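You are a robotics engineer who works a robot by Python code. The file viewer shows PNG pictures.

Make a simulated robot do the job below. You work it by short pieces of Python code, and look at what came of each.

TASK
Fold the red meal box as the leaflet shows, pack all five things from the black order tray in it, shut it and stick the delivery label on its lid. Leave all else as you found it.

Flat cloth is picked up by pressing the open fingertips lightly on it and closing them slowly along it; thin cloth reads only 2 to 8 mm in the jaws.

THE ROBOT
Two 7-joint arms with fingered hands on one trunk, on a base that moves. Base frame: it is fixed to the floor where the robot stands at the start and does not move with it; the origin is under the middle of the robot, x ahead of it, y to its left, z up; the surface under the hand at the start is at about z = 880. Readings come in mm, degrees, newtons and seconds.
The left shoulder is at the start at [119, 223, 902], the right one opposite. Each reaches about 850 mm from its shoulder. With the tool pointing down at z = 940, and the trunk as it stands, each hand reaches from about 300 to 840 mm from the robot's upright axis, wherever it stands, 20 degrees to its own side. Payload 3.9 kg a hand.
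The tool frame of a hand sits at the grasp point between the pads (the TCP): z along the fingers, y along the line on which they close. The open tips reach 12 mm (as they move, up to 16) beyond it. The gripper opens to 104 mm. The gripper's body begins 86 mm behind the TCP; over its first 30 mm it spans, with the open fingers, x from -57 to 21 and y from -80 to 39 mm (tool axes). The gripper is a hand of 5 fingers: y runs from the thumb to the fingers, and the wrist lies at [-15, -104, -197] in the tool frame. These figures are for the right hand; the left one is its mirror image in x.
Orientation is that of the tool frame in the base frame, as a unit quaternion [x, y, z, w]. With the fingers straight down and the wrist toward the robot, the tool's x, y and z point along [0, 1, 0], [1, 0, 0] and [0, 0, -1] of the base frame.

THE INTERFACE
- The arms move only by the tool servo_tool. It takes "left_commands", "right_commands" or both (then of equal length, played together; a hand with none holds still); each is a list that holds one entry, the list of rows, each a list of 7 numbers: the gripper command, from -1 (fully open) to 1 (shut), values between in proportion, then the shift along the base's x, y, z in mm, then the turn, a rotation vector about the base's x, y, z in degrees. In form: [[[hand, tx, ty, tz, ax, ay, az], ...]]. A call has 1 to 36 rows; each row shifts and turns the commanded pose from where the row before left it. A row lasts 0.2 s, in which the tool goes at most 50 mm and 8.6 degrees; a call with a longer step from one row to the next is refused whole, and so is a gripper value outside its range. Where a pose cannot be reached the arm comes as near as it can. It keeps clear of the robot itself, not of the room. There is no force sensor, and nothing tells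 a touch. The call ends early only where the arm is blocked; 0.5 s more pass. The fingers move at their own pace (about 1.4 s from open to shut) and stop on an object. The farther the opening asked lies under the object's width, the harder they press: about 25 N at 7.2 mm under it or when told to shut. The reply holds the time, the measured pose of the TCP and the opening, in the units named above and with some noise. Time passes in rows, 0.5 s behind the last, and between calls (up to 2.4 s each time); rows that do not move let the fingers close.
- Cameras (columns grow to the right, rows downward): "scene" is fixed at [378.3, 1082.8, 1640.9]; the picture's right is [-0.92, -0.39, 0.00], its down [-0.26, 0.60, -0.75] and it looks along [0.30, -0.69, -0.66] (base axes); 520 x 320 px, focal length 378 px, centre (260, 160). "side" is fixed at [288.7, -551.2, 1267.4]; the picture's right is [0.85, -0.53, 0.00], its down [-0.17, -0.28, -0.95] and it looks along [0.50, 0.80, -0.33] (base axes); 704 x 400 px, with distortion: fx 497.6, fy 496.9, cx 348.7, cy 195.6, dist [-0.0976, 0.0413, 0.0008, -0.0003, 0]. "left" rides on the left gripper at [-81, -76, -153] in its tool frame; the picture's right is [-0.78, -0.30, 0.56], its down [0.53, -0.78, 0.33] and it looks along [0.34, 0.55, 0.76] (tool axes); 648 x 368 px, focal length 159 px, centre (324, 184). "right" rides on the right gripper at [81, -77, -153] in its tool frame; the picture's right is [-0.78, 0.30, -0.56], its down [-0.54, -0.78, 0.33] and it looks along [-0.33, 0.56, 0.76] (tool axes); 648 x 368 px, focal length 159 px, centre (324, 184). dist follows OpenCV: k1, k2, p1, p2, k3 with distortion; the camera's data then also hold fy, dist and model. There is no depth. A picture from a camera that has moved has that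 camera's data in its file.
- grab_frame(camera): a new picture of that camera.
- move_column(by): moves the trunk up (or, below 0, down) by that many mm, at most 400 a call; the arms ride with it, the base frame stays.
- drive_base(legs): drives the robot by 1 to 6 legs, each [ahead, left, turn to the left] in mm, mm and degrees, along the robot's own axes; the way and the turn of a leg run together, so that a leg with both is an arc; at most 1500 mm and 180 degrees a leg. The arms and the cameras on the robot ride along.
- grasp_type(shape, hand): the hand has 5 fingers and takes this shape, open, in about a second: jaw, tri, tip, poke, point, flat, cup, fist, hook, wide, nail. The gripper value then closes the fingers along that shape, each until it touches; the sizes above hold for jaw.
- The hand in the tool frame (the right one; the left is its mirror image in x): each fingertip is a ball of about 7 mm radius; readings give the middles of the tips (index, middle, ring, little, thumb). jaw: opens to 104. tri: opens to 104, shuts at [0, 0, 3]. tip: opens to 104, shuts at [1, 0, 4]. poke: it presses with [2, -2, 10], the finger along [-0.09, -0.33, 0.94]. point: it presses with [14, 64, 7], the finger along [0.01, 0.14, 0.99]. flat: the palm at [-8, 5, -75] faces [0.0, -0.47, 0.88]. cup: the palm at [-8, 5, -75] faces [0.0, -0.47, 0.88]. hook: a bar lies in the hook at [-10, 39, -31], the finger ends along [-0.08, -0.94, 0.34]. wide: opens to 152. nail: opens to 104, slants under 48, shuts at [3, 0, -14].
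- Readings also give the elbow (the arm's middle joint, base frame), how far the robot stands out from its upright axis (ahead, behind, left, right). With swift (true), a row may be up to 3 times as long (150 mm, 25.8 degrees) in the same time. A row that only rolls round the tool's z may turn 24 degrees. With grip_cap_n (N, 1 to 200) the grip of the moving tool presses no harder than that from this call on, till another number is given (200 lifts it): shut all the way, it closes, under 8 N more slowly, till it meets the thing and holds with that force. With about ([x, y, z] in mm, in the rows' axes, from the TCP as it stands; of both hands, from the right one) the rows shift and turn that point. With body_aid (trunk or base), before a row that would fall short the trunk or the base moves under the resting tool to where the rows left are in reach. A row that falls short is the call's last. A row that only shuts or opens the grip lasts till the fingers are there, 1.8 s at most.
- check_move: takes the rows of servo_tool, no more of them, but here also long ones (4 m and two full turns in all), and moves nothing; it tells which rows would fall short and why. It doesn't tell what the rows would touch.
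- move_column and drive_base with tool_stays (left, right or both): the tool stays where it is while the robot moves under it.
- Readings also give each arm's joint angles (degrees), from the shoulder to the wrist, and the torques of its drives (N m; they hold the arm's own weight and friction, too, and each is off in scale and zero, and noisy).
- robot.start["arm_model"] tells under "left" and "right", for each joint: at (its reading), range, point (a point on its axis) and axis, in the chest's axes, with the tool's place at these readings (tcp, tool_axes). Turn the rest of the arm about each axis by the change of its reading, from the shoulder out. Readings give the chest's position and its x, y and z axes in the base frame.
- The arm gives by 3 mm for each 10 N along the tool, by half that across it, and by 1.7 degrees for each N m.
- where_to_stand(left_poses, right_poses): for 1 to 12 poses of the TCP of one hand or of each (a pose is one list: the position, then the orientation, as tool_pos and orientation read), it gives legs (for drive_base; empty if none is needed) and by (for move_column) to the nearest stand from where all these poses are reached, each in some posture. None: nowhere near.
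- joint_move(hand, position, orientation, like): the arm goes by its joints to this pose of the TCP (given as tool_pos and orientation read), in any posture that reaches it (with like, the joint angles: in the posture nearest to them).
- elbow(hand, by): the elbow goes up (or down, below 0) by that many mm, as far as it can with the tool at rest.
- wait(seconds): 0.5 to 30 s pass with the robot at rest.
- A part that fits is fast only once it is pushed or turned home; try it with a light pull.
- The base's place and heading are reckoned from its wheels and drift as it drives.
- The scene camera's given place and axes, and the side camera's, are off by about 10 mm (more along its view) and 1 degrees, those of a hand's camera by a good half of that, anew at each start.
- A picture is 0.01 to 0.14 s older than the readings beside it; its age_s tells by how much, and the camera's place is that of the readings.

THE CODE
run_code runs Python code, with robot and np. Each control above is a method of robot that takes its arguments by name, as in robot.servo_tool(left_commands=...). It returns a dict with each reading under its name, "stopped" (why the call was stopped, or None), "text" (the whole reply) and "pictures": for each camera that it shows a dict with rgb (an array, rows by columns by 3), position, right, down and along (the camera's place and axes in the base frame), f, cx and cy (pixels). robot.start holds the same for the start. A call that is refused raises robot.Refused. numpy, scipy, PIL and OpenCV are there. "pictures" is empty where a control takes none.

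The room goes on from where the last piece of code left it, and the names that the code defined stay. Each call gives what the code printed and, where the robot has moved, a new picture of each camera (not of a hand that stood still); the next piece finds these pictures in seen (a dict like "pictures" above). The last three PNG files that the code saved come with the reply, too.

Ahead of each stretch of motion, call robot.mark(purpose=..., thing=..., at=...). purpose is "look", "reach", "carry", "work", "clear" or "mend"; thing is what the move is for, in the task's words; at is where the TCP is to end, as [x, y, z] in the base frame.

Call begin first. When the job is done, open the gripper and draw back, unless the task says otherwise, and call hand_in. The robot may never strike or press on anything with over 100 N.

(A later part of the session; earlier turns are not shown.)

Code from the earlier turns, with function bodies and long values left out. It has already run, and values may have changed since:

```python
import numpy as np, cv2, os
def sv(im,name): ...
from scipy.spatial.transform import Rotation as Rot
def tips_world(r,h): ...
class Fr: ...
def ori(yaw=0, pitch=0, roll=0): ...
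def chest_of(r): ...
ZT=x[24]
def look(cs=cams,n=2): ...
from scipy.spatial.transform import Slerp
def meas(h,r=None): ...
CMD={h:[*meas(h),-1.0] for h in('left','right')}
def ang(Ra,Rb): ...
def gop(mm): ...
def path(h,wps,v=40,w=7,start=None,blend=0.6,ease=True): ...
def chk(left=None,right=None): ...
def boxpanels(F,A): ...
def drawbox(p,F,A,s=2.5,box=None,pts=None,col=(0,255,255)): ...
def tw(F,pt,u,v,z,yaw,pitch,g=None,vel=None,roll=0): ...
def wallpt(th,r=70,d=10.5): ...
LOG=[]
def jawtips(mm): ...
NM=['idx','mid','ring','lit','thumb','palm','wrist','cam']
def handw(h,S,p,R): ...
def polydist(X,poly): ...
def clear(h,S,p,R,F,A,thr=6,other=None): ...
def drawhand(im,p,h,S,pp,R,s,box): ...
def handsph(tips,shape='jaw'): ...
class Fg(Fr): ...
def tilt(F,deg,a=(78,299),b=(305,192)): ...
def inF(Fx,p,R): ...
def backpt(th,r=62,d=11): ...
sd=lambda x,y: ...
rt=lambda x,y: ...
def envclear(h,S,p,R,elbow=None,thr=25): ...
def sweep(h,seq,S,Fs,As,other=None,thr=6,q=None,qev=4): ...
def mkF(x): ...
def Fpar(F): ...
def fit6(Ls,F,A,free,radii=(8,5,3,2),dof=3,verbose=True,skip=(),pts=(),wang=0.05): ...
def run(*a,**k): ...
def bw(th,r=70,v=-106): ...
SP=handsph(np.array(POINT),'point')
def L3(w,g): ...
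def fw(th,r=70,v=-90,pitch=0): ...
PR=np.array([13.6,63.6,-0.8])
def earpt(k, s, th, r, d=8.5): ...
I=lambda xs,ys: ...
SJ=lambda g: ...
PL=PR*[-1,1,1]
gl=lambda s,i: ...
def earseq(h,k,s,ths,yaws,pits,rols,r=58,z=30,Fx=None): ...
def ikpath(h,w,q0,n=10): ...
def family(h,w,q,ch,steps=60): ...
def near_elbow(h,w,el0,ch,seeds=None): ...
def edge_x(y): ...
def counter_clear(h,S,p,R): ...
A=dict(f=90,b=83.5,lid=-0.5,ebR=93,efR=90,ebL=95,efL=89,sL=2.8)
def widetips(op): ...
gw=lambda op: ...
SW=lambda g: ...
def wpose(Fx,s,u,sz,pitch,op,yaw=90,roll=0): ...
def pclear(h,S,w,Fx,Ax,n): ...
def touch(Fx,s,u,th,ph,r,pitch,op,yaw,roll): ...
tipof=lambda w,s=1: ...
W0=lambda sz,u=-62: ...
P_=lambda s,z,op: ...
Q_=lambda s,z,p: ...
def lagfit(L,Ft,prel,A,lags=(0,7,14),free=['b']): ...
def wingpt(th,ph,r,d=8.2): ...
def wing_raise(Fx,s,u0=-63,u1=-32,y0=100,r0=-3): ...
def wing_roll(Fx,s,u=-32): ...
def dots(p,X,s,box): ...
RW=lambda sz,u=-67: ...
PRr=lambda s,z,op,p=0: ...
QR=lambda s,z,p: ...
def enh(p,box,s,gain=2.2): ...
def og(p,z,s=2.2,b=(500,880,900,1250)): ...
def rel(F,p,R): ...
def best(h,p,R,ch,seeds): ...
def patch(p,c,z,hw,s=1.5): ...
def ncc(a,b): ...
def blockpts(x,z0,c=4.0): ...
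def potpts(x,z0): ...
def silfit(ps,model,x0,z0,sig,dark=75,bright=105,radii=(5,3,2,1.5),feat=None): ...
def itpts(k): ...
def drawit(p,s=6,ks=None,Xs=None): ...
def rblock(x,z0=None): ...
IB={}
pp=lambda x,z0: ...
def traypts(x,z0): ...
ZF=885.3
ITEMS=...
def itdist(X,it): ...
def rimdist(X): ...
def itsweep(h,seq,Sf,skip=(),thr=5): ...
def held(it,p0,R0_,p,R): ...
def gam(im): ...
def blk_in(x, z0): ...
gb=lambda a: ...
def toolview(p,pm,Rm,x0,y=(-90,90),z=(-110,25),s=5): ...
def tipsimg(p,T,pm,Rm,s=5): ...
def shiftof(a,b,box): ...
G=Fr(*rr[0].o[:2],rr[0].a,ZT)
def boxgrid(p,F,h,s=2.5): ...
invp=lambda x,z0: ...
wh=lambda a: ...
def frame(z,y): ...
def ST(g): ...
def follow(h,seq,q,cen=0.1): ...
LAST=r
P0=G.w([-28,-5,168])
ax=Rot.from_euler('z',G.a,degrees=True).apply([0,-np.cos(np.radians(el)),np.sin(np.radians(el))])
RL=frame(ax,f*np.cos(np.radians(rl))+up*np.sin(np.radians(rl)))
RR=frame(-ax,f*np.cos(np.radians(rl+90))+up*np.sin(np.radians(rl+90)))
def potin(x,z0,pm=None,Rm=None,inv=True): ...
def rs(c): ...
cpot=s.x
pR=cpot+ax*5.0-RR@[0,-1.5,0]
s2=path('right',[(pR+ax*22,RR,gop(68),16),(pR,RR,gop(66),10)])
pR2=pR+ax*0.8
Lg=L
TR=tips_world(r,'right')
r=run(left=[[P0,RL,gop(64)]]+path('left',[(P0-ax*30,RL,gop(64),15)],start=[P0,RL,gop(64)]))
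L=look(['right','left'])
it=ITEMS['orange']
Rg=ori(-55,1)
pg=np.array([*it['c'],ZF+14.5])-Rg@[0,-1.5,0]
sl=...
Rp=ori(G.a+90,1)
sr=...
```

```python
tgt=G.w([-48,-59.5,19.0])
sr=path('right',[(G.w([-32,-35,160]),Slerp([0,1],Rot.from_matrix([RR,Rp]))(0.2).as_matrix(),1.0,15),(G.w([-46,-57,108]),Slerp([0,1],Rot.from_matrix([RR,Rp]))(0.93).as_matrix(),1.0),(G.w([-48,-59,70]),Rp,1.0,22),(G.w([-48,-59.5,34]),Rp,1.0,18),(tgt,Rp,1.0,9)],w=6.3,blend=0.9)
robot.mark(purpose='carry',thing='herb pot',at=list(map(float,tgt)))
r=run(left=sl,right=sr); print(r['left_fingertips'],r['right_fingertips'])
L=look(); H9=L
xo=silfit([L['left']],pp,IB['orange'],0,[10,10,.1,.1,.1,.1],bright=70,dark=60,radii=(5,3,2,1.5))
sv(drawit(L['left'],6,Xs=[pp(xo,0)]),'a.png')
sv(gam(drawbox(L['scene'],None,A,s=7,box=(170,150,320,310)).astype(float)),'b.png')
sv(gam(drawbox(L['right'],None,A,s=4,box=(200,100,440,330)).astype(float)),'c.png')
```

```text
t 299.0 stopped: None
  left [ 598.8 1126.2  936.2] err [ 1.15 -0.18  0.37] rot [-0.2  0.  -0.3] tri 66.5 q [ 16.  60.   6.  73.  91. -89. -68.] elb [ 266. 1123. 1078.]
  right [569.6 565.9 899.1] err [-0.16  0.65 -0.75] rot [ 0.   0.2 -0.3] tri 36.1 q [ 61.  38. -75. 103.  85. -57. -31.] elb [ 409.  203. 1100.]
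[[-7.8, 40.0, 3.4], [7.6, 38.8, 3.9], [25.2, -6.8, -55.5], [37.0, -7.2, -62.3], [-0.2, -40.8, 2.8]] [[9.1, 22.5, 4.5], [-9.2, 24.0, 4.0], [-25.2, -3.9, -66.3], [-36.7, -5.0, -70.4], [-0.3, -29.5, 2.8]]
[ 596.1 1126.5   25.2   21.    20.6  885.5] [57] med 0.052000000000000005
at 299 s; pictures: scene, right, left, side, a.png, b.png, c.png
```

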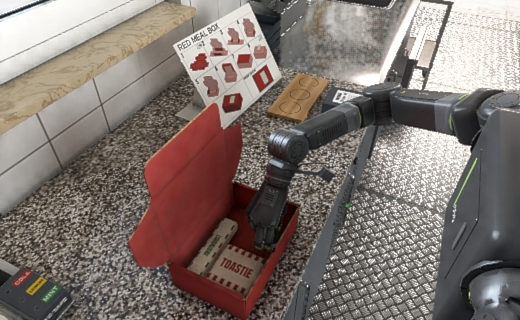

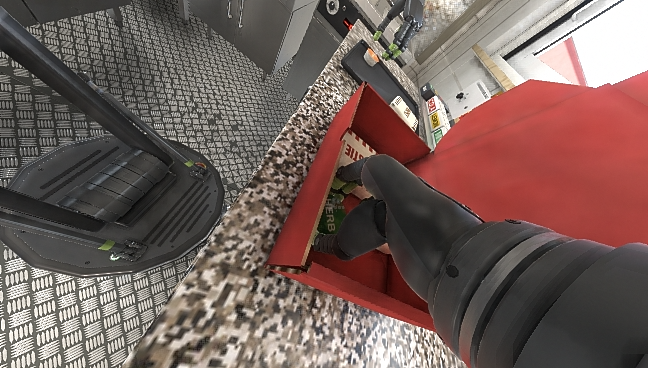

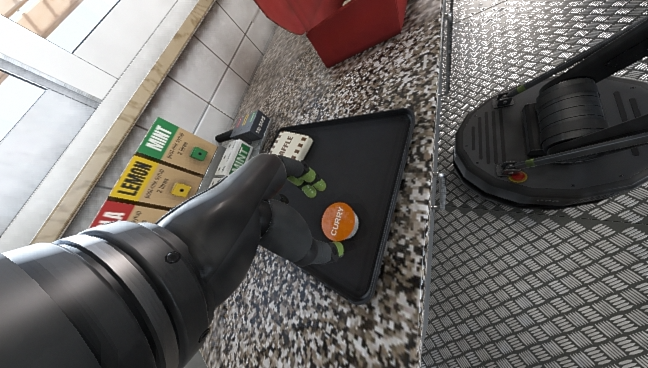

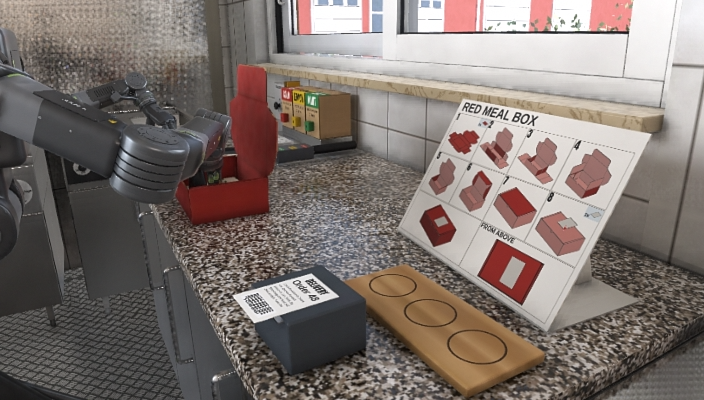

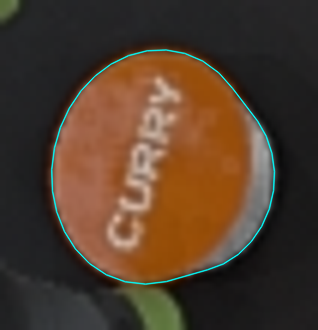

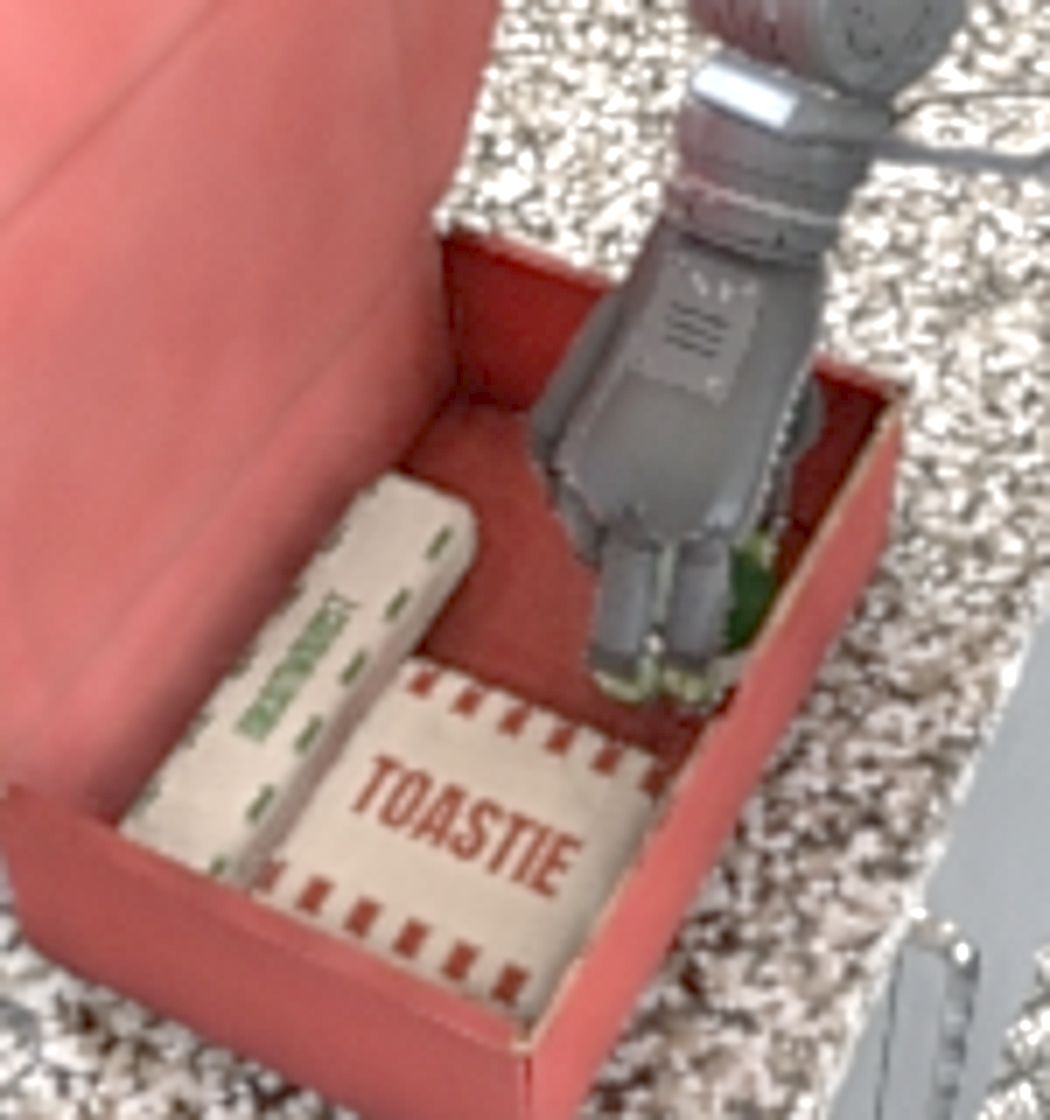

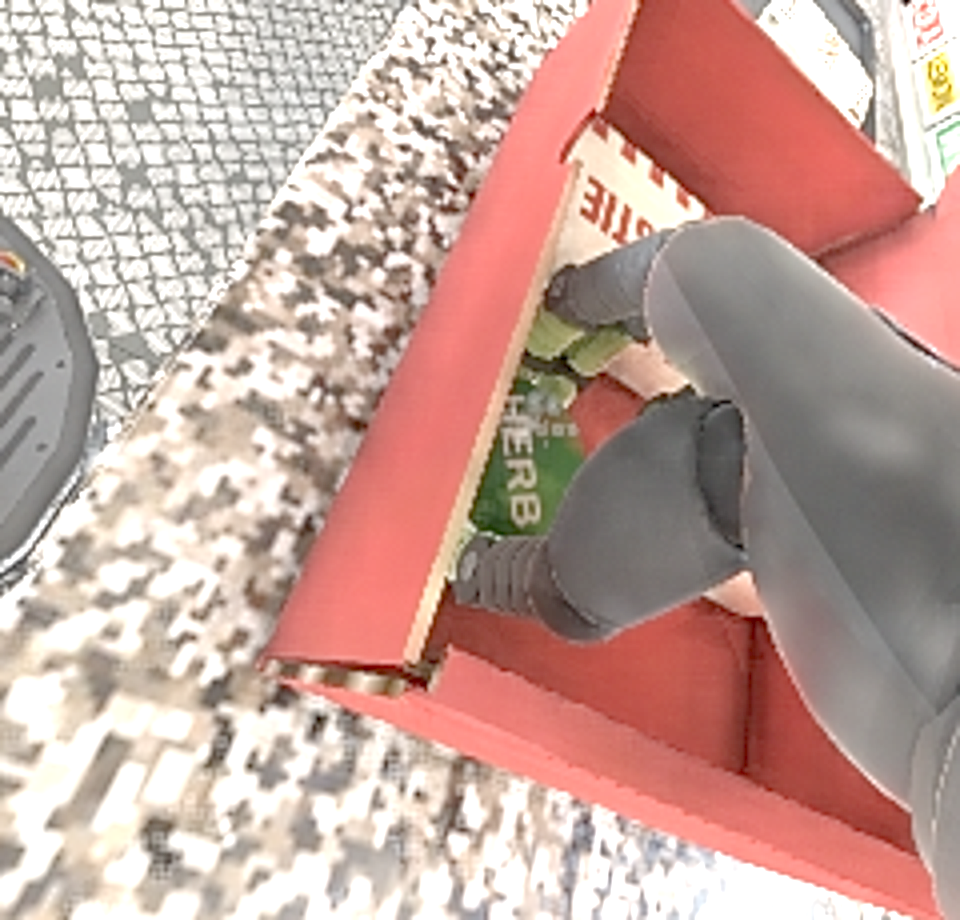

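```python
print(PR,PL); print(SP[SP[:,4]==0].round(0)[:,:4].tolist()); print([ (NM[k],SP[SP[:,4]==k][:,:3].max(0).round(0).tolist(),SP[SP[:,4]==k][:,:3].min(0).round(0).tolist()) for k in range(1,6)])
ch=chest_of(LAST); qL=np.array(LAST['left_joint angles']); qR=np.array(LAST['right_joint angles'])
for pt in (40,50,60,70):
  for yw in (10,20):
    out=[]
    for h,sg,P_,q0 in (('right',-1,PR,qR),('left',1,PL,np.array([50,40,-55,100,60,-60,20.]))):
        for (u,v,z) in ((112,195,185),(35,127,190),(-45,127,115)):
            w=tw(G,P_,u,sg*v,z,-sg*yw,pt); b=best(h,w[0],w[1],ch,[q0]); out.append((b[1][[1,3,4,5,6]].astype(int).tolist()) if b else None)
    print(pt,yw,out[:3],'|',out[3:])
print(boxpanels(Fr(0,0,0,0),A)['dL'].round(1), boxpanels(Fr(0,0,0,0),A)['t'].round(1), boxpanels(Fr(0,0,0,0),A)['lid'].round(1), boxpanels(Fr(0,0,0,0),A)['iL'].round(1), boxpanels(Fr(0,0,0,0),A)['f'].round(1))
```

```text
[13.6 63.6 -0.8] [-13.6  63.6  -0.8]
[[10.0, 30.0, -70.0, 10.0], [10.0, 35.0, -65.0, 9.0], [11.0, 39.0, -61.0, 9.0], [11.0, 44.0, -56.0, 9.0], [11.0, 49.0, -51.0, 8.0], [12.0, 54.0, -47.0, 8.0], [12.0, 58.0, -42.0, 8.0], [12.0, 58.0, -42.0, 8.0], [12.0, 60.0, -36.0, 8.0], [13.0, 62.0, -30.0, 8.0], [13.0, 64.0, -25.0, 8.0], [13.0, 65.0, -19.0, 8.0], [13.0, 65.0, -19.0, 8.0], [13.0, 65.0, -13.0, 8.0], [14.0, 64.0, -7.0, 8.0], [14.0, 64.0, -1.0, 8.0]]
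[('mid', [-10.0, 32.0, -29.0], [-10.0, -8.0, -71.0]), ('ring', [-25.0, 28.0, -34.0], [-28.0, -10.0, -73.0]), ('lit', [-38.0, 21.0, -46.0], [-46.0, -11.0, -78.0]), ('thumb', [19.0, 34.0, -27.0], [12.0, -25.0, -95.0]), ('palm', [10.0, 24.0, -72.0], [-46.0, -32.0, -106.0])]
40 10 [[46, 127, -1, -53, 51], [33, 140, -14, -68, 46], [37, 142, -39, -57, 58]] | [[54, 122, 8, -41, 51], [49, 139, -5, -57, 54], [53, 142, -34, -49, 70]]
40 20 [[54, 123, 13, -38, 46], [47, 139, -1, -55, 50], [48, 142, -29, -45, 61]] | [[61, 116, 25, -26, 39], [59, 135, 7, -40, 53], [60, 139, -26, -33, 71]]
50 10 [[36, 123, -14, -38, 48], [31, 136, -29, -52, 51], [33, 135, -59, -43, 71]] | [[45, 119, -6, -29, 51], [43, 135, -21, -43, 57], [41, 135, -53, -33, 77]]
50 20 [[42, 119, 6, -26, 36], [39, 135, -15, -39, 49], [31, 135, -39, -22, 55]] | [[52, 113, 13, -15, 40], [49, 131, -8, -28, 53], [39, 132, -29, -13, 57]]
60 10 [[22, 117, -21, -20, 40], [24, 130, -47, -33, 59], [-2, 127, -33, 2, 26]] | [[32, 113, -17, -14, 49], [31, 128, -38, -25, 61], [10, 127, -42, 2, 48]]
60 20 [[30, 114, 15, -11, 16], [25, 128, -20, -19, 40], [14, 126, -14, 2, 21]] | [[42, 107, 8, -2, 35], [36, 125, -16, -12, 48], [24, 124, -24, 6, 43]]
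70 10 [[10, 109, 3, 0, 7], [-1, 121, -28, -1, 24], [4, 117, 15, 19, -19]] | [[20, 105, -17, 4, 38], [11, 120, -38, 0, 47], [7, 117, -11, 19, 16]]
70 20 [[29, 106, 48, 8, -19], [14, 120, 3, 0, 9], [19, 117, 23, 20, -14]] | [[34, 99, 8, 12, 28], [24, 117, -15, 5, 38], [19, 115, -9, 22, 25]]
[[ 91.3 121.   85.1]
 [ 91.8 142.   92.1]
 [ 93.  165.  111.1]
 [ 95.6 192.  150. ]
 [100.1 192.  218.8]
 [101.6 121.  241.8]] [[ 102.2 -116.   249.8]
 [ 106.1 -116.   309.7]
 [ 107.1 -104.   324.6]
 [ 107.1  104.   324.6]
 [ 106.1  116.   309.7]
 [ 102.2  116.   249.8]] [[  91.1 -121.    81.1]
 [ 102.2 -121.   249.8]
 [ 102.2  121.   249.8]
 [  91.1  121.    81.1]] [[-83.  125.   82.2]
 [ 83.  125.   82.2]
 [ 78.  125.    5.2]
 [-78.  125.    5.2]] [[ -87.  -130.     1.2]
 [ -89.8 -130.    81.2]
 [ -89.8  130.    81.2]
 [ -87.   130.     1.2]]
at 299 s; pictures: none, as the robot has not moved
```

```python
for r_,c_ in LOG:
    for h in ('left','right'):
        if r_[h+'_shape']=='point':
            p,R=meas(h,r_); e=R.T@(p-c_[h][0]); T=np.array(r_[h+'_fingertips'])
            print(r_['time_s'],h,T[0],'tcp err tool',e.round(1),'rot',(R.T@Rot.from_matrix(R@c_[h][1].T).as_rotvec()*57.3).round(1))
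```

```text
115.6 right [13.4 63.1  0. ] tcp err tool [ 0.9 -1.4  1.7] rot [-0.2  0.   0.2]
118.7 right [14.5 62.7 -0.3] tcp err tool [ 0.6 -0.8 -0.5] rot [-0.1  0.1 -0.3]
122.1 right [14.  62.1 -0.8] tcp err tool [-0.8  0.1  0.9] rot [-0.   0.1  0.1]
124.8 right [14.2 61.6  0.6] tcp err tool [ 0.7 -2.6  2.2] rot [-0.  -0.   0.2]
128.2 right [13.8 62.7  0. ] tcp err tool [ 0.6 -1.6  1.8] rot [-0.  -0.   0.3]
132.2 right [13.8 62.7  0. ] tcp err tool [-0.1 -1.4  0.9] rot [ 0.1 -0.1  0.1]
139.8 left [-13.9  62.3   0.2] tcp err tool [-0.4 -1.  -1.1] rot [-0.1  0.1  0.1]
141.3 left [-13.9  62.3   0.2] tcp err tool [-0.2 -1.1 -1. ] rot [-0.1  0.1  0.1]
145.7 left [-13.9  62.3   0.2] tcp err tool [-0.   1.6 -0.8] rot [ 0.1 -0.1 -0. ]
148.5 left [-14.6  62.6   0.1] tcp err tool [0.2 1.7 0.7] rot [-0.3 -0.4  0.3]
153.9 left [-13.8  63.6   0.3] tcp err tool [-0.9  0.6 -0.7] rot [-0.1 -0.2 -0.1]
156.4 left [-14.4  63.7  -0.1] tcp err tool [-1.   1.   1.3] rot [-0.   0.1  0.1]
at 299 s; pictures: none, as the robot has not moved
```

```python
it['c']=np.array([596.2,1126.7]); pg=np.array([*it['c'],ZF+14.3])-Rg@[0,-1.5,0]
rel_=[[CMD['right'][0],CMD['right'][1],gop(57)]]
sr=path('right',[(G.w([-48,-60,55]),None,gop(57),18),(G.w([-48,-68,122]),ori(G.a+88,3),gop(57),32),(G.w([-25,-255,165]),ori(G.a+55,8),gop(57),35)],start=rel_[0],blend=0.7)
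sl=path('left',[(pg+[0,0,14],Rg,gop(64),14),(pg,Rg,gop(64),10)]); sl=sl+[[pg,Rg,1.0]]*(len(sr)-len(sl))
print(len(sr)); sweep('right',sr,ST,G,A,thr=6)
robot.mark(purpose='clear',thing='herb pot',at=list(map(float,sr[-1][0])))
r=run(right=rel_,quiet=True); print(r['right_fingertips'])
robot.mark(purpose='reach',thing='curry pot',at=list(map(float,pg)))
r=run(left=sl,right=sr,grip_cap_n=6); print(r['left_fingertips'])
L=look(); Lg=L
sv(drawbox(L['left'],None,A,s=6,box=(260,140,400,280),pts=tips_world(r,'left')),'a.png')
sv(np.concatenate([boxgrid(L['scene'],G,23),boxgrid(L['right'],G,23)],0),'b.png')
```

```text
11
0 [570. 565. 909.] [ 59.  37. -72. 103.  84. -60. -31.]  thumb-iR:5 
4 [ 570.  545. 1002.] [ 64.  41. -62. 110.  89. -68. -24.]   
8 [ 577.  418. 1035.] [ 57.  64. -52. 118.  91. -61. -15.]   
10 [ 579.  369. 1046.] [ 53.  72. -47. 118.  93. -57. -13.]   
[[9.5, 35.1, 4.8], [-9.5, 35.9, 4.3], [-25.6, -5.9, -56.7], [-37.8, -7.2, -64.1], [-0.2, -37.4, 3.6]]
t 303.2 stopped: None
  left [ 598.2 1124.5  900.1] err [ 1.14 -0.97  0.47] rot [-0.2  0.  -0.2] tri 39.0 q [ 15.  58.   6.  71.  89. -86. -71.] elb [ 265. 1120. 1070.]
  right [ 578.4  369.4 1045.4] err [-0.83  0.77 -0.45] rot [0.1 0.2 0.2] tri 57.5 q [ 64.  75. -60. 118.  97. -53. -15.] elb [ 263.   80. 1191.]
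[[-9.2, 23.7, 3.7], [9.2, 24.9, 4.4], [24.9, -7.9, -60.1], [36.9, -8.1, -65.6], [-0.1, -29.9, 3.2]]
at 303 s; pictures: scene, right, left, side, a.png, b.png
```

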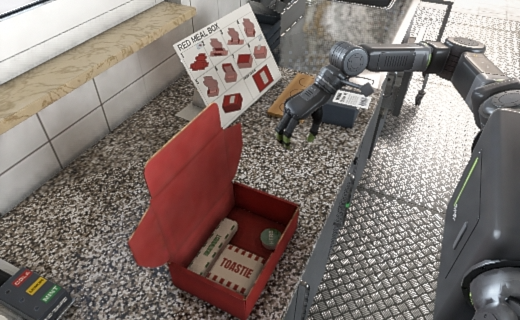

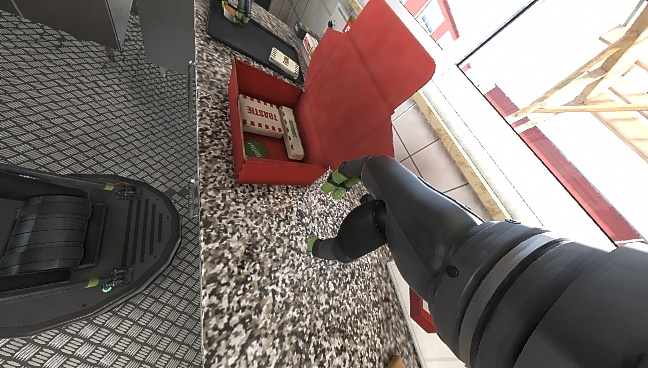

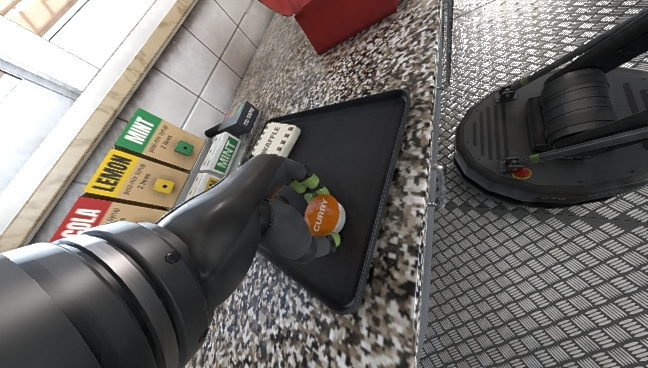

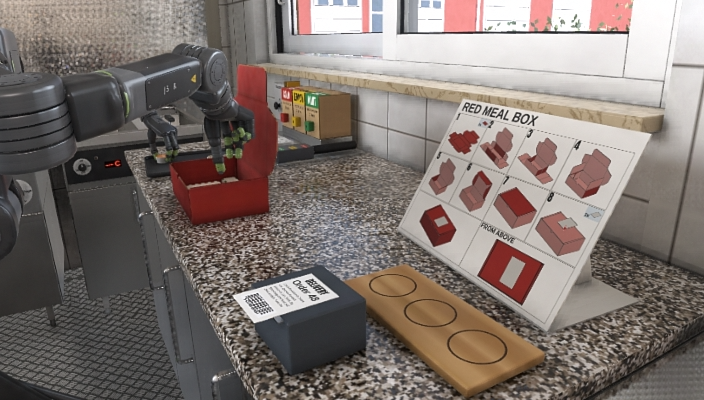

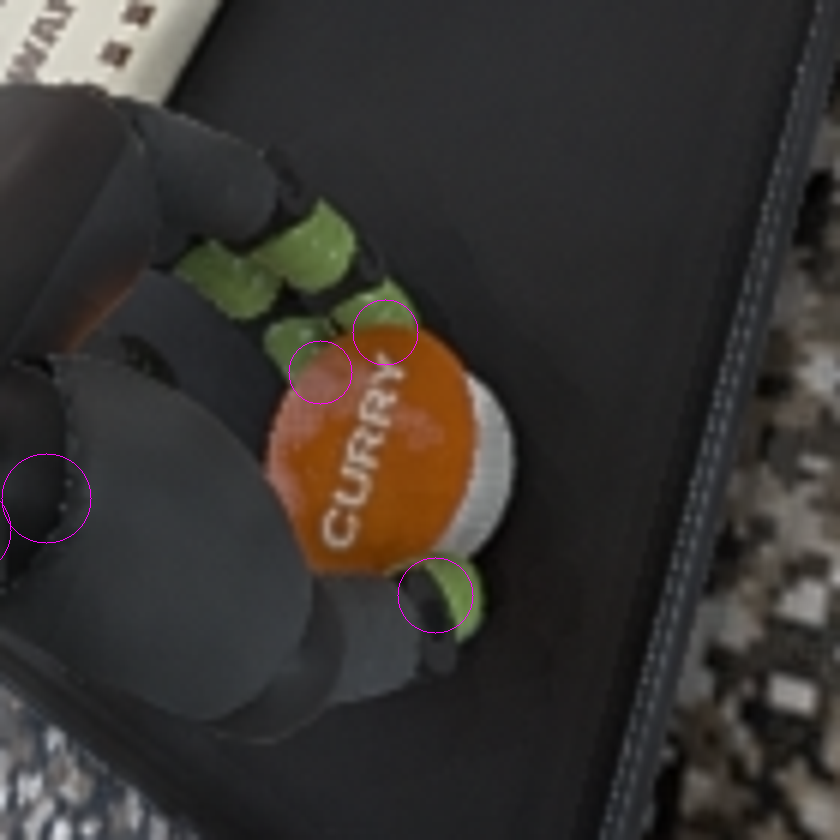

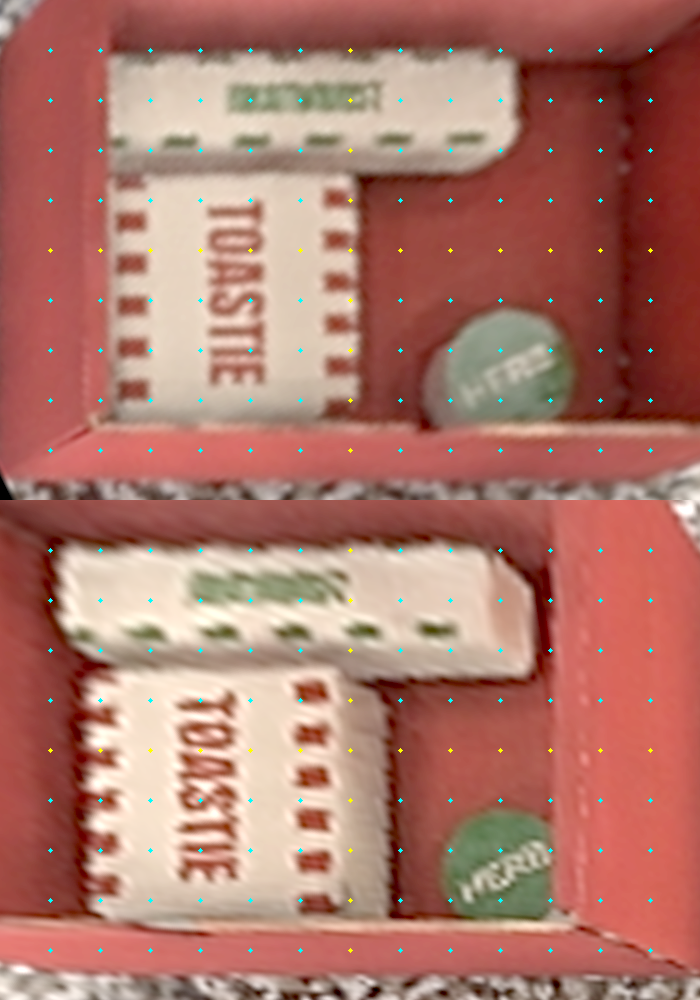

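```python
ITEMS['herb']=dict(c=G.w([-48,-62,0])[:2],yaw=0,L=50,W=50,z0=ZT+2.5,H=20.7,r=None)
Rp=ori(G.a-90,1); tgt=G.w([8,-59,17.2])
robot.mark(purpose='carry',thing='curry pot',at=list(map(float,tgt)))
r=run(left=path('left',[(pg+[0,-6,16],Rg,1.0,10),(np.array([604,1010,928.]),ori(-70,1),1.0,26)],blend=0.9)); print(r['left_fingertips'])
L=look(['left'])
sv(np.concatenate([drawbox(p['left'],None,A,s=5,box=(260,140,400,280)) for p in (Lg,L)],1),'a.png')
print(shiftof(Lg['left'],L['left'],(305,196,336,234)))
car=path('left',[(np.array([618,850,996.]),ori(-88,1),1.0,34),(G.w([6,60,112]),Rp,1.0,38),(G.w([8,-52,84]),Rp,1.0,34),(tgt+[0,0,22],Rp,1.0,22),(tgt,Rp,1.0,10)],blend=0.8)
sweep('left',car+[[tgt,Rp,gop(57)]],lambda g:ST(gop(42) if g>0.99 else g),G,A,other=('right',ST(gop(57)),*CMD['right'][:2])); itsweep('left',car+[[tgt,Rp,gop(57)]],lambda g:ST(gop(42) if g>0.99 else g),skip=('orange',))
for i,(p,R,g) in enumerate(car):
    X=held(it,pg,Rg,p,R); d=min(polydist(X,P_).min() for P_ in boxpanels(G,A).values()); d2=min(itdist(X,ITEMS[k]).min() for k in ('herb','long','toastie'))
    if min(d,d2)<20: print(i,round(d,1),round(d2,1))
```

```text
t 305.7 stopped: None
  left [ 603.6 1009.7  927.1] err [-0.4 -0.3 -0.9] rot [-0.3  0.1  0.2] tri 38.7 q [ 20.  54.  -2.  86.  89. -90. -64.] elb [ 290. 1102. 1051.]
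  right [ 578.3  369.4 1045.4] err [-0.93  0.77 -0.45] rot [0.1 0.1 0.3] tri 57.5 q [ 64.  75. -60. 118.  96. -53. -14.] elb [ 265.   83. 1192.]
[[-9.2, 23.7, 3.7], [7.3, 24.8, 4.6], [25.9, -4.3, -64.9], [37.1, -5.2, -71.0], [-0.1, -29.9, 3.2]]
(np.float64(0.0), np.float64(0.25), 0.95)
0 [605. 995. 934.] [ 23.  58. -11.  87.  94. -86. -64.]   
4 [616. 875. 985.] [ 47.  57. -38.  95. 100. -84. -56.]   
8 [627. 736. 994.] [ 62.  42. -55.  95.  97. -78. -46.]   
12 [628. 602. 973.] [ 66.  25. -65.  88.  89. -72. -37.]   
16 [626. 562. 913.] [ 61.  18. -67.  82.  83. -67. -39.]  mid-iR:6 
17 [626. 562. 903.]   mid-iR:6 
18 [626. 562. 898.]   idx-base:4 mid-base:4 thumb-base:2 mid-iR:6 thumb-table:5 
19 [626. 562. 898.] [ 59.  18. -66.  81.  82. -67. -41.]  idx-base:5 mid-base:4 thumb-base:2 mid-iR:2 thumb-table:5 
7 17.1 78.4
8 16.4 69.2
15 29.8 11.5
16 16.1 10.1
17 6.4 7.0
18 1.6 6.2
at 306 s; pictures: scene, left, side, a.png
```

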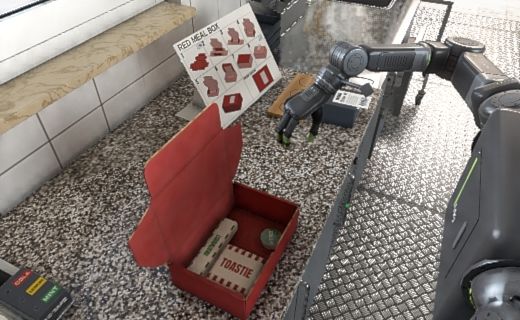

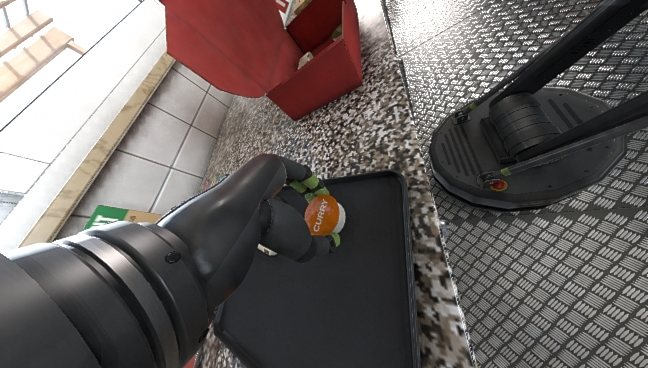

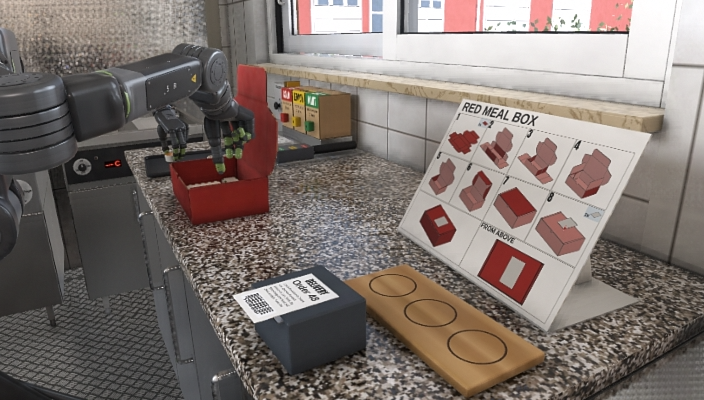

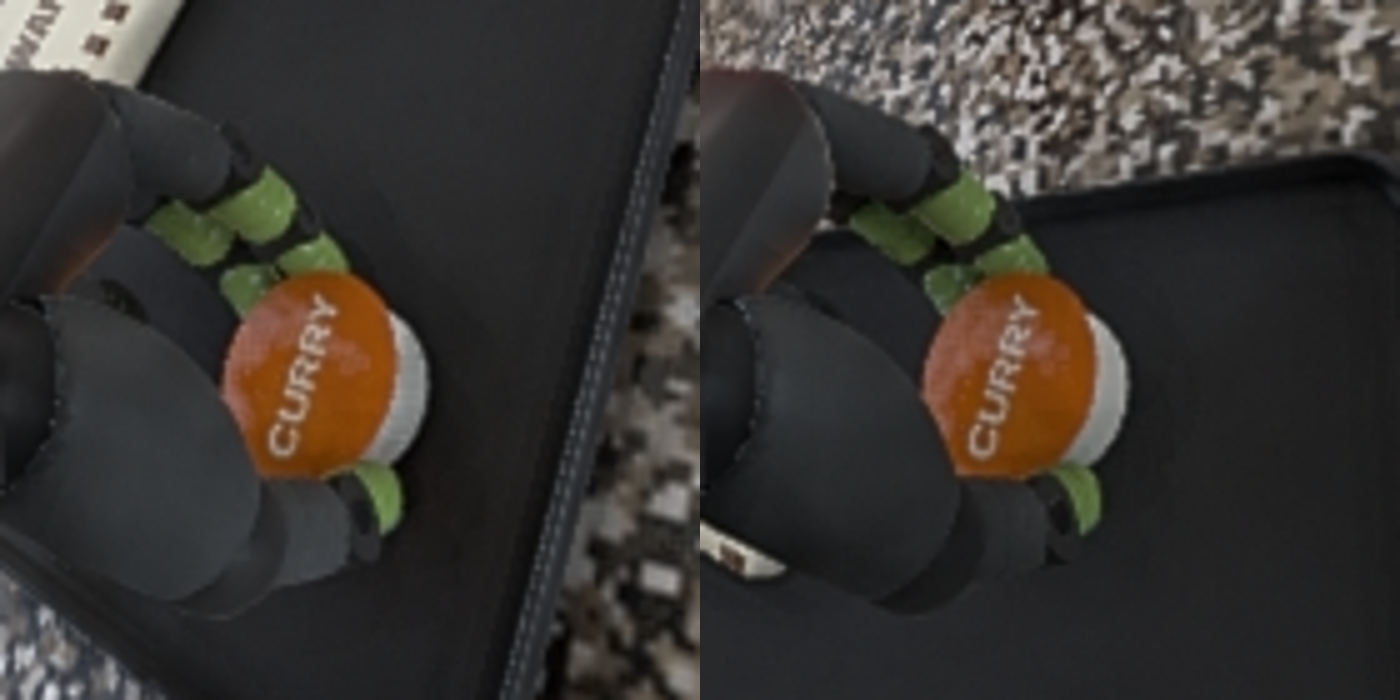

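```python
tgt=G.w([8,-58,17.2]); car=path('left',[(np.array([618,850,998.]),ori(-88,1),1.0,34),(G.w([6,60,114]),Rp,1.0,38),(G.w([8,-51,84]),Rp,1.0,34),(tgt+[0,0,22],Rp,1.0,22),(tgt,Rp,1.0,10)],blend=0.8)
r=run(left=car); print(r['left_fingertips'])
L=look()
sv(gam(drawbox(L['left'],None,A,s=4,box=(240,90,480,330)).astype(float)),'a.png')
sv(gam(drawbox(L['right'],None,A,s=7,box=(215,60,345,200)).astype(float)),'b.png')
# waffle: grasp across its width
it=ITEMS['waffle']; print(it)
ch=chest_of(LAST); qL=np.array(LAST['left_joint angles'])
for pt in (0,3):
    Rw=ori(it['yaw']+90,pt); pw=np.array([*it['c'],ZF+13.0])
    print(pt,best('left',pw,Rw,ch,[np.array([53,35,-47,72,18,-99,90.])]),best('left',pw+[0,0,45],Rw,ch,[np.array([53,35,-47,72,18,-99,90.])]))
    for off in (-15,0,10,20):
        print(off); itsweep('left',[[pw+Rw@[off,0,0],Rw,gop(96)]],lambda g:SJ(g),skip=('orange',),thr=9)
```

```text
t 310.6 stopped: None
  left [628.1 561.8 898.5] err [ 2.37 -1.09  0.45] rot [-0.1  0.3 -0.1] tri 39.4 q [ 47.  10. -46.  81.  67. -81. -45.] elb [ 439.  871. 1014.]
  right [ 580.2  368.1 1044.7] err [ 0.97 -0.53 -1.15] rot [0.1 0.2 0.3] tri 57.5 q [ 64.  74. -60. 118.  96. -53. -14.] elb [ 265.   83. 1192.]
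[[-9.2, 23.7, 3.7], [8.4, 25.7, 3.7], [24.6, -4.4, -64.8], [37.1, -5.2, -71.0], [-0.1, -29.9, 3.2]]
{'c': array([760.78, 992.29]), 'yaw': np.float64(-20.623999611725594), 'L': np.float64(110.62733759444073), 'W': np.float64(84.8743849694297), 'z0': 885.3, 'H': np.float64(19.80075236983862), 'r': 6}
0 (np.float64(18.57287135724738), array([ 55.,  36., -50.,  70.,  21., -96.,  90.]), array([ 428., 1010., 1080.])) (np.float64(15.475351127270955), array([  63.,   40.,  -58.,   74.,   29., -100.,   92.]), array([ 436., 1027., 1116.]))
-15
  it 0 [775. 987. 898.] thumb-waffle:4.1 thumb-tray:-1.7
0
  it 0 [761. 992. 898.] thumb-waffle:4.1 thumb-tray:1.4
10
  it 0 [751. 996. 898.] thumb-waffle:4.1 thumb-tray:1.4
20
  it 0 [742. 999. 898.] thumb-waffle:4.1 thumb-tray:1.4
3 (np.float64(17.23315817500982), array([ 52.,  34., -46.,  72.,  14., -98.,  89.]), array([ 426., 1002., 1066.])) (np.float64(13.771644830255553), array([  60.,   38.,  -54.,   75.,   23., -101.,   91.]), array([ 434., 1020., 1103.]))
-15
  it 0 [775. 987. 898.] thumb-waffle:3.9 thumb-tray:-1.5
0
  it 0 [761. 992. 898.] thumb-waffle:3.9 thumb-tray:-1.5
10
  it 0 [751. 996. 898.] thumb-waffle:3.9 thumb-tray:-1.5
20
  it 0 [742. 999. 898.] thumb-waffle:3.9 thumb-tray:-1.5
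at 311 s; pictures: scene, left, side, a.png, b.png
```

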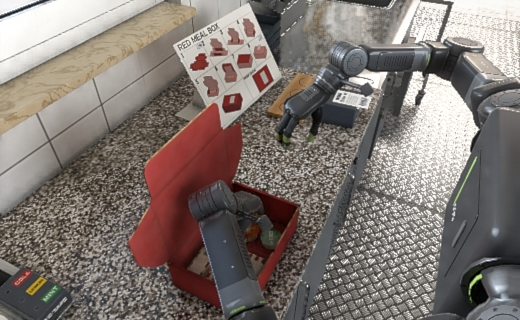

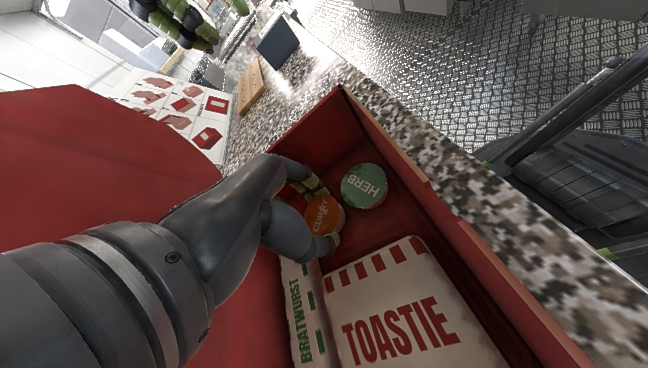

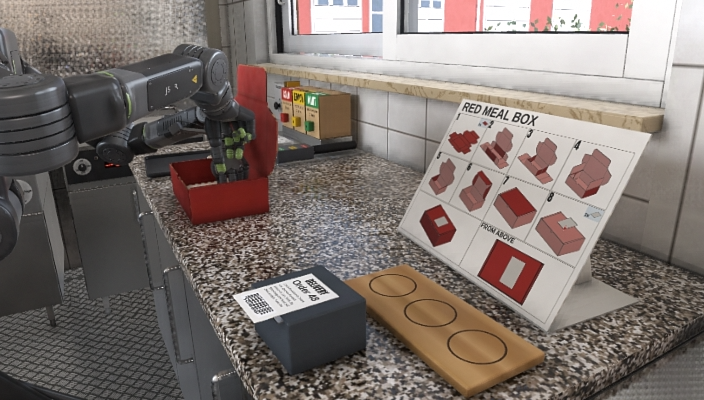

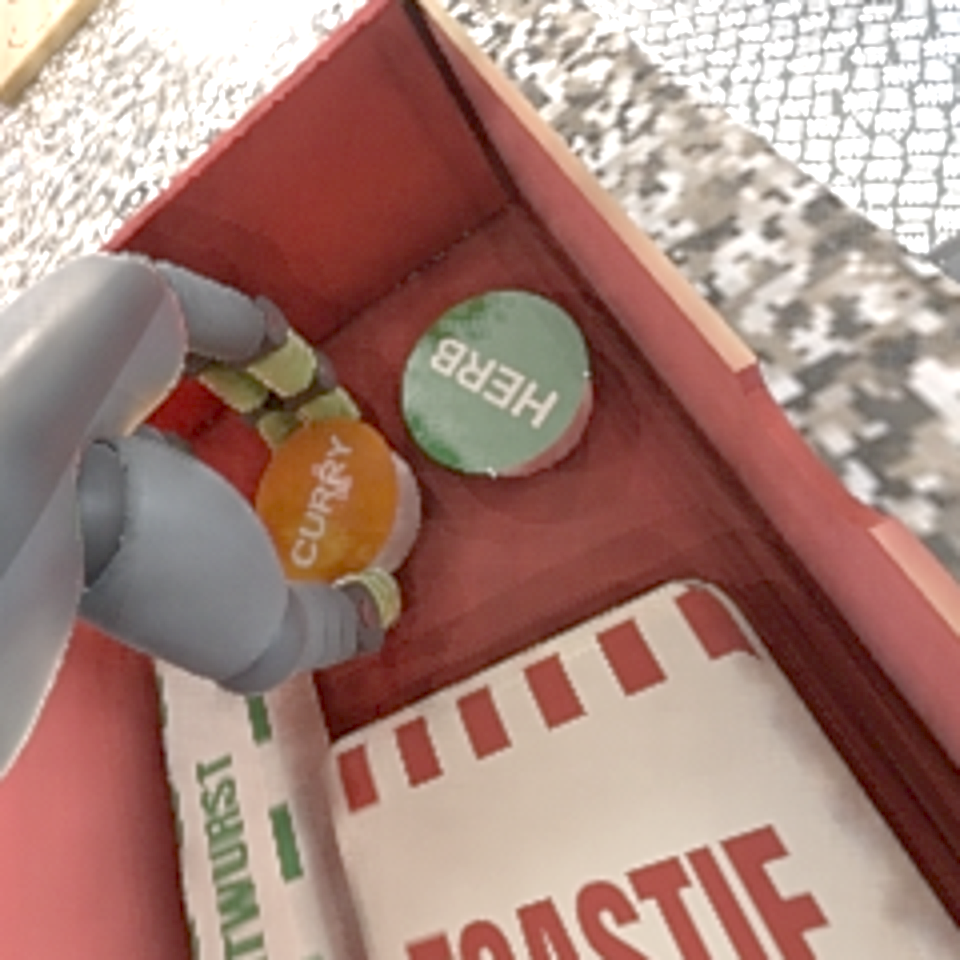

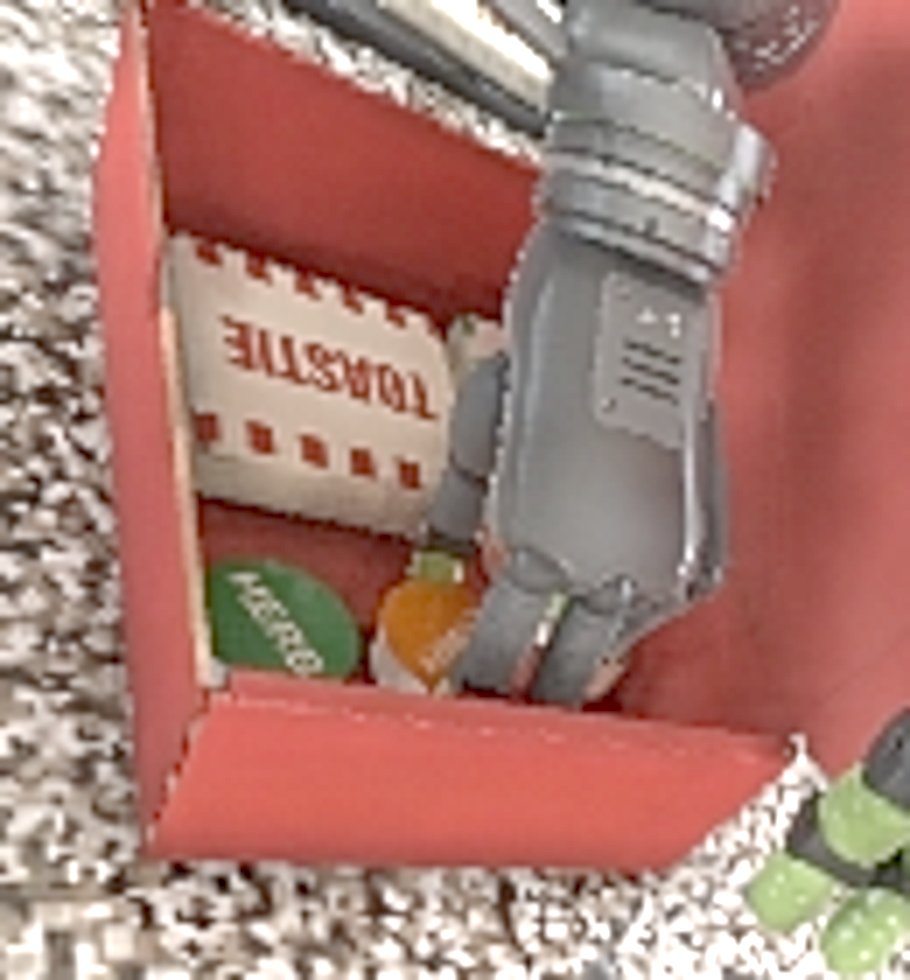

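```python
ITEMS['orange']=dict(c=G.w([9,-57,0])[:2],yaw=0,L=50,W=50,z0=ZT+2.5,H=20.7,r=None)
it=ITEMS['waffle']; Rg=ori(it['yaw']+90,2); pg=np.array([*it['c'],898.0])+Rg@[0,1.5,0]
rel_=[[CMD['left'][0],CMD['left'][1],gop(57)]]
go=path('left',[(G.w([8,-57,55]),None,gop(57),18),(G.w([4,-42,118]),ori(G.a-80,1),gop(57),32),(G.w([-5,150,130]),ori(-25,2),gop(70)),(np.array([690,930,985.]),ori(35,2),gop(90)),(pg+[-6,-6,50],Rg,gop(95)),(pg+[0,0,34],Rg,gop(95),20)],start=rel_[0],blend=0.8,w=8.3)
print(len(go)); sweep('left',go,ST,G,A,thr=8,other=('right',ST(gop(57)),*CMD['right'][:2]),qev=3)
d2=path('left',[(pg,Rg,gop(95),12)],start=go[-1]); itsweep('left',go+d2,ST)
chk(left=rel_+go+d2)
```

```text
25
0 [626. 563. 907.] [ 52.  14. -53.  82.  73. -77. -42.]  mid-ebR:8 mid-iR:3 
1 [626. 564. 925.]   mid-iR:4 
3 [624. 574. 977.] [ 63.  21. -62.  91.  81. -72. -26.]   
6 [ 624.  640. 1003.] [ 66.  36. -64. 106.  73. -67.   0.]   
9 [ 626.  719. 1008.] [ 65.  49. -64. 117.  62. -68.  26.]   
12 [ 636.  794. 1007.] [ 64.  57. -64. 122.  52. -73.  48.]   
15 [661. 858. 997.] [ 64.  59. -65. 118.  44. -81.  66.]   
18 [688. 922. 986.] [ 65.  57. -66. 109.  39. -90.  81.]   
21 [731. 966. 962.] [ 67.  49. -68.  90.  36. -97.  93.]   
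24 [761. 994. 932.] [ 66.  41. -67.  74.  33. -96.  97.]   
  it 0 [626. 563. 907.] thumb-orange:0.5
  it 26 [761. 994. 915.] thumb-waffle:4.6
  it 27 [761. 994. 904.] thumb-waffle:0.8 thumb-tray:4.8
  it 28 [761. 994. 898.] thumb-waffle:0.8 thumb-tray:-0.8
30 rows: every row is in reach
left fingertips at the last pose, as now bent (base frame): [[779.0, 1014.0, 895.0], [764.0, 1020.0, 896.0], [736.0, 997.0, 963.0], [725.0, 1000.0, 969.0], [751.0, 966.0, 894.0]]
at 311 s; pictures: scene, side
```

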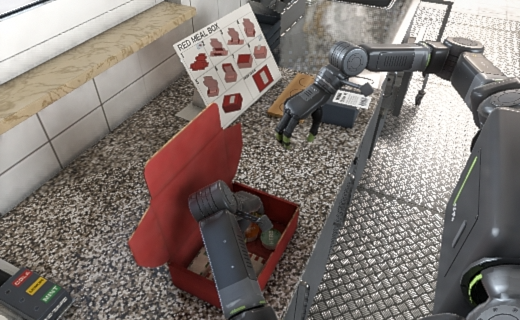

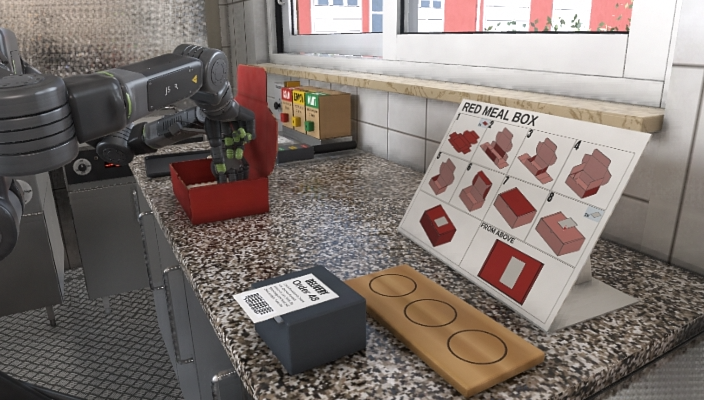

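```python
pg=np.array([*it['c'],898.0])+Rg@[0,0.5,0]
go=path('left',[(G.w([8,-58,55]),None,gop(57),18),(G.w([4,-42,118]),ori(G.a-80,1),gop(57),32),(G.w([-5,150,130]),ori(-25,2),gop(70)),(np.array([690,930,985.]),ori(35,2),gop(90)),(pg+[-6,-6,50],Rg,gop(97)),(pg+[0,0,34],Rg,gop(97),20)],start=rel_[0],blend=0.8,w=8.3)
robot.mark(purpose='clear',thing='curry pot',at=list(map(float,G.w([4,-42,118]))))
r=run(left=rel_,quiet=True); print(r['left_fingertips'])
robot.mark(purpose='reach',thing='waffle packet',at=list(map(float,pg)))
r=run(left=go); print(r['left_fingertips'])
L=look(); H10=L
xw=silfit([L['left']],rblock,IB['waffle'],0,[10,10,10,.1,.1,.1,.1,.1],radii=(6,3,2,1.5))
sv(drawit(L['left'],6,Xs=[rblock(xw)]),'a.png')
sv(np.concatenate([boxgrid(L['scene'],G,27),boxgrid(L['right'],G,27)],0),'b.png')
```

```text
[[-9.6, 35.4, 4.4], [9.7, 35.3, 3.7], [24.8, -7.1, -56.4], [36.9, -7.2, -63.3], [0.4, -36.8, 3.0]]
t 317.6 stopped: None
  left [762.3 992.4 932. ] err [ 1.35 -0.36 -0.02] rot [ 0.2 -0.1 -0.2] tri 95.2 q [  46.   25.  -23.   74.   -4. -103.   73.] elb [ 431.  962. 1033.]
  right [ 578.4  367.7 1045. ] err [-0.83 -0.93 -0.85] rot [0.1 0.2 0.3] tri 57.5 q [ 64.  75. -60. 118.  96. -53. -14.] elb [ 265.   80. 1194.]
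[[-8.9, 54.8, 4.0], [8.8, 54.8, 4.6], [25.2, -6.7, -54.7], [36.2, -8.2, -62.0], [-0.1, -55.4, 2.3]]
[760.2 993.9 -20.6 110.6  84.9  18.6 886.5   6. ] [98] med 0.08000000000000002
at 318 s; pictures: scene, left, side, a.png, b.png
```

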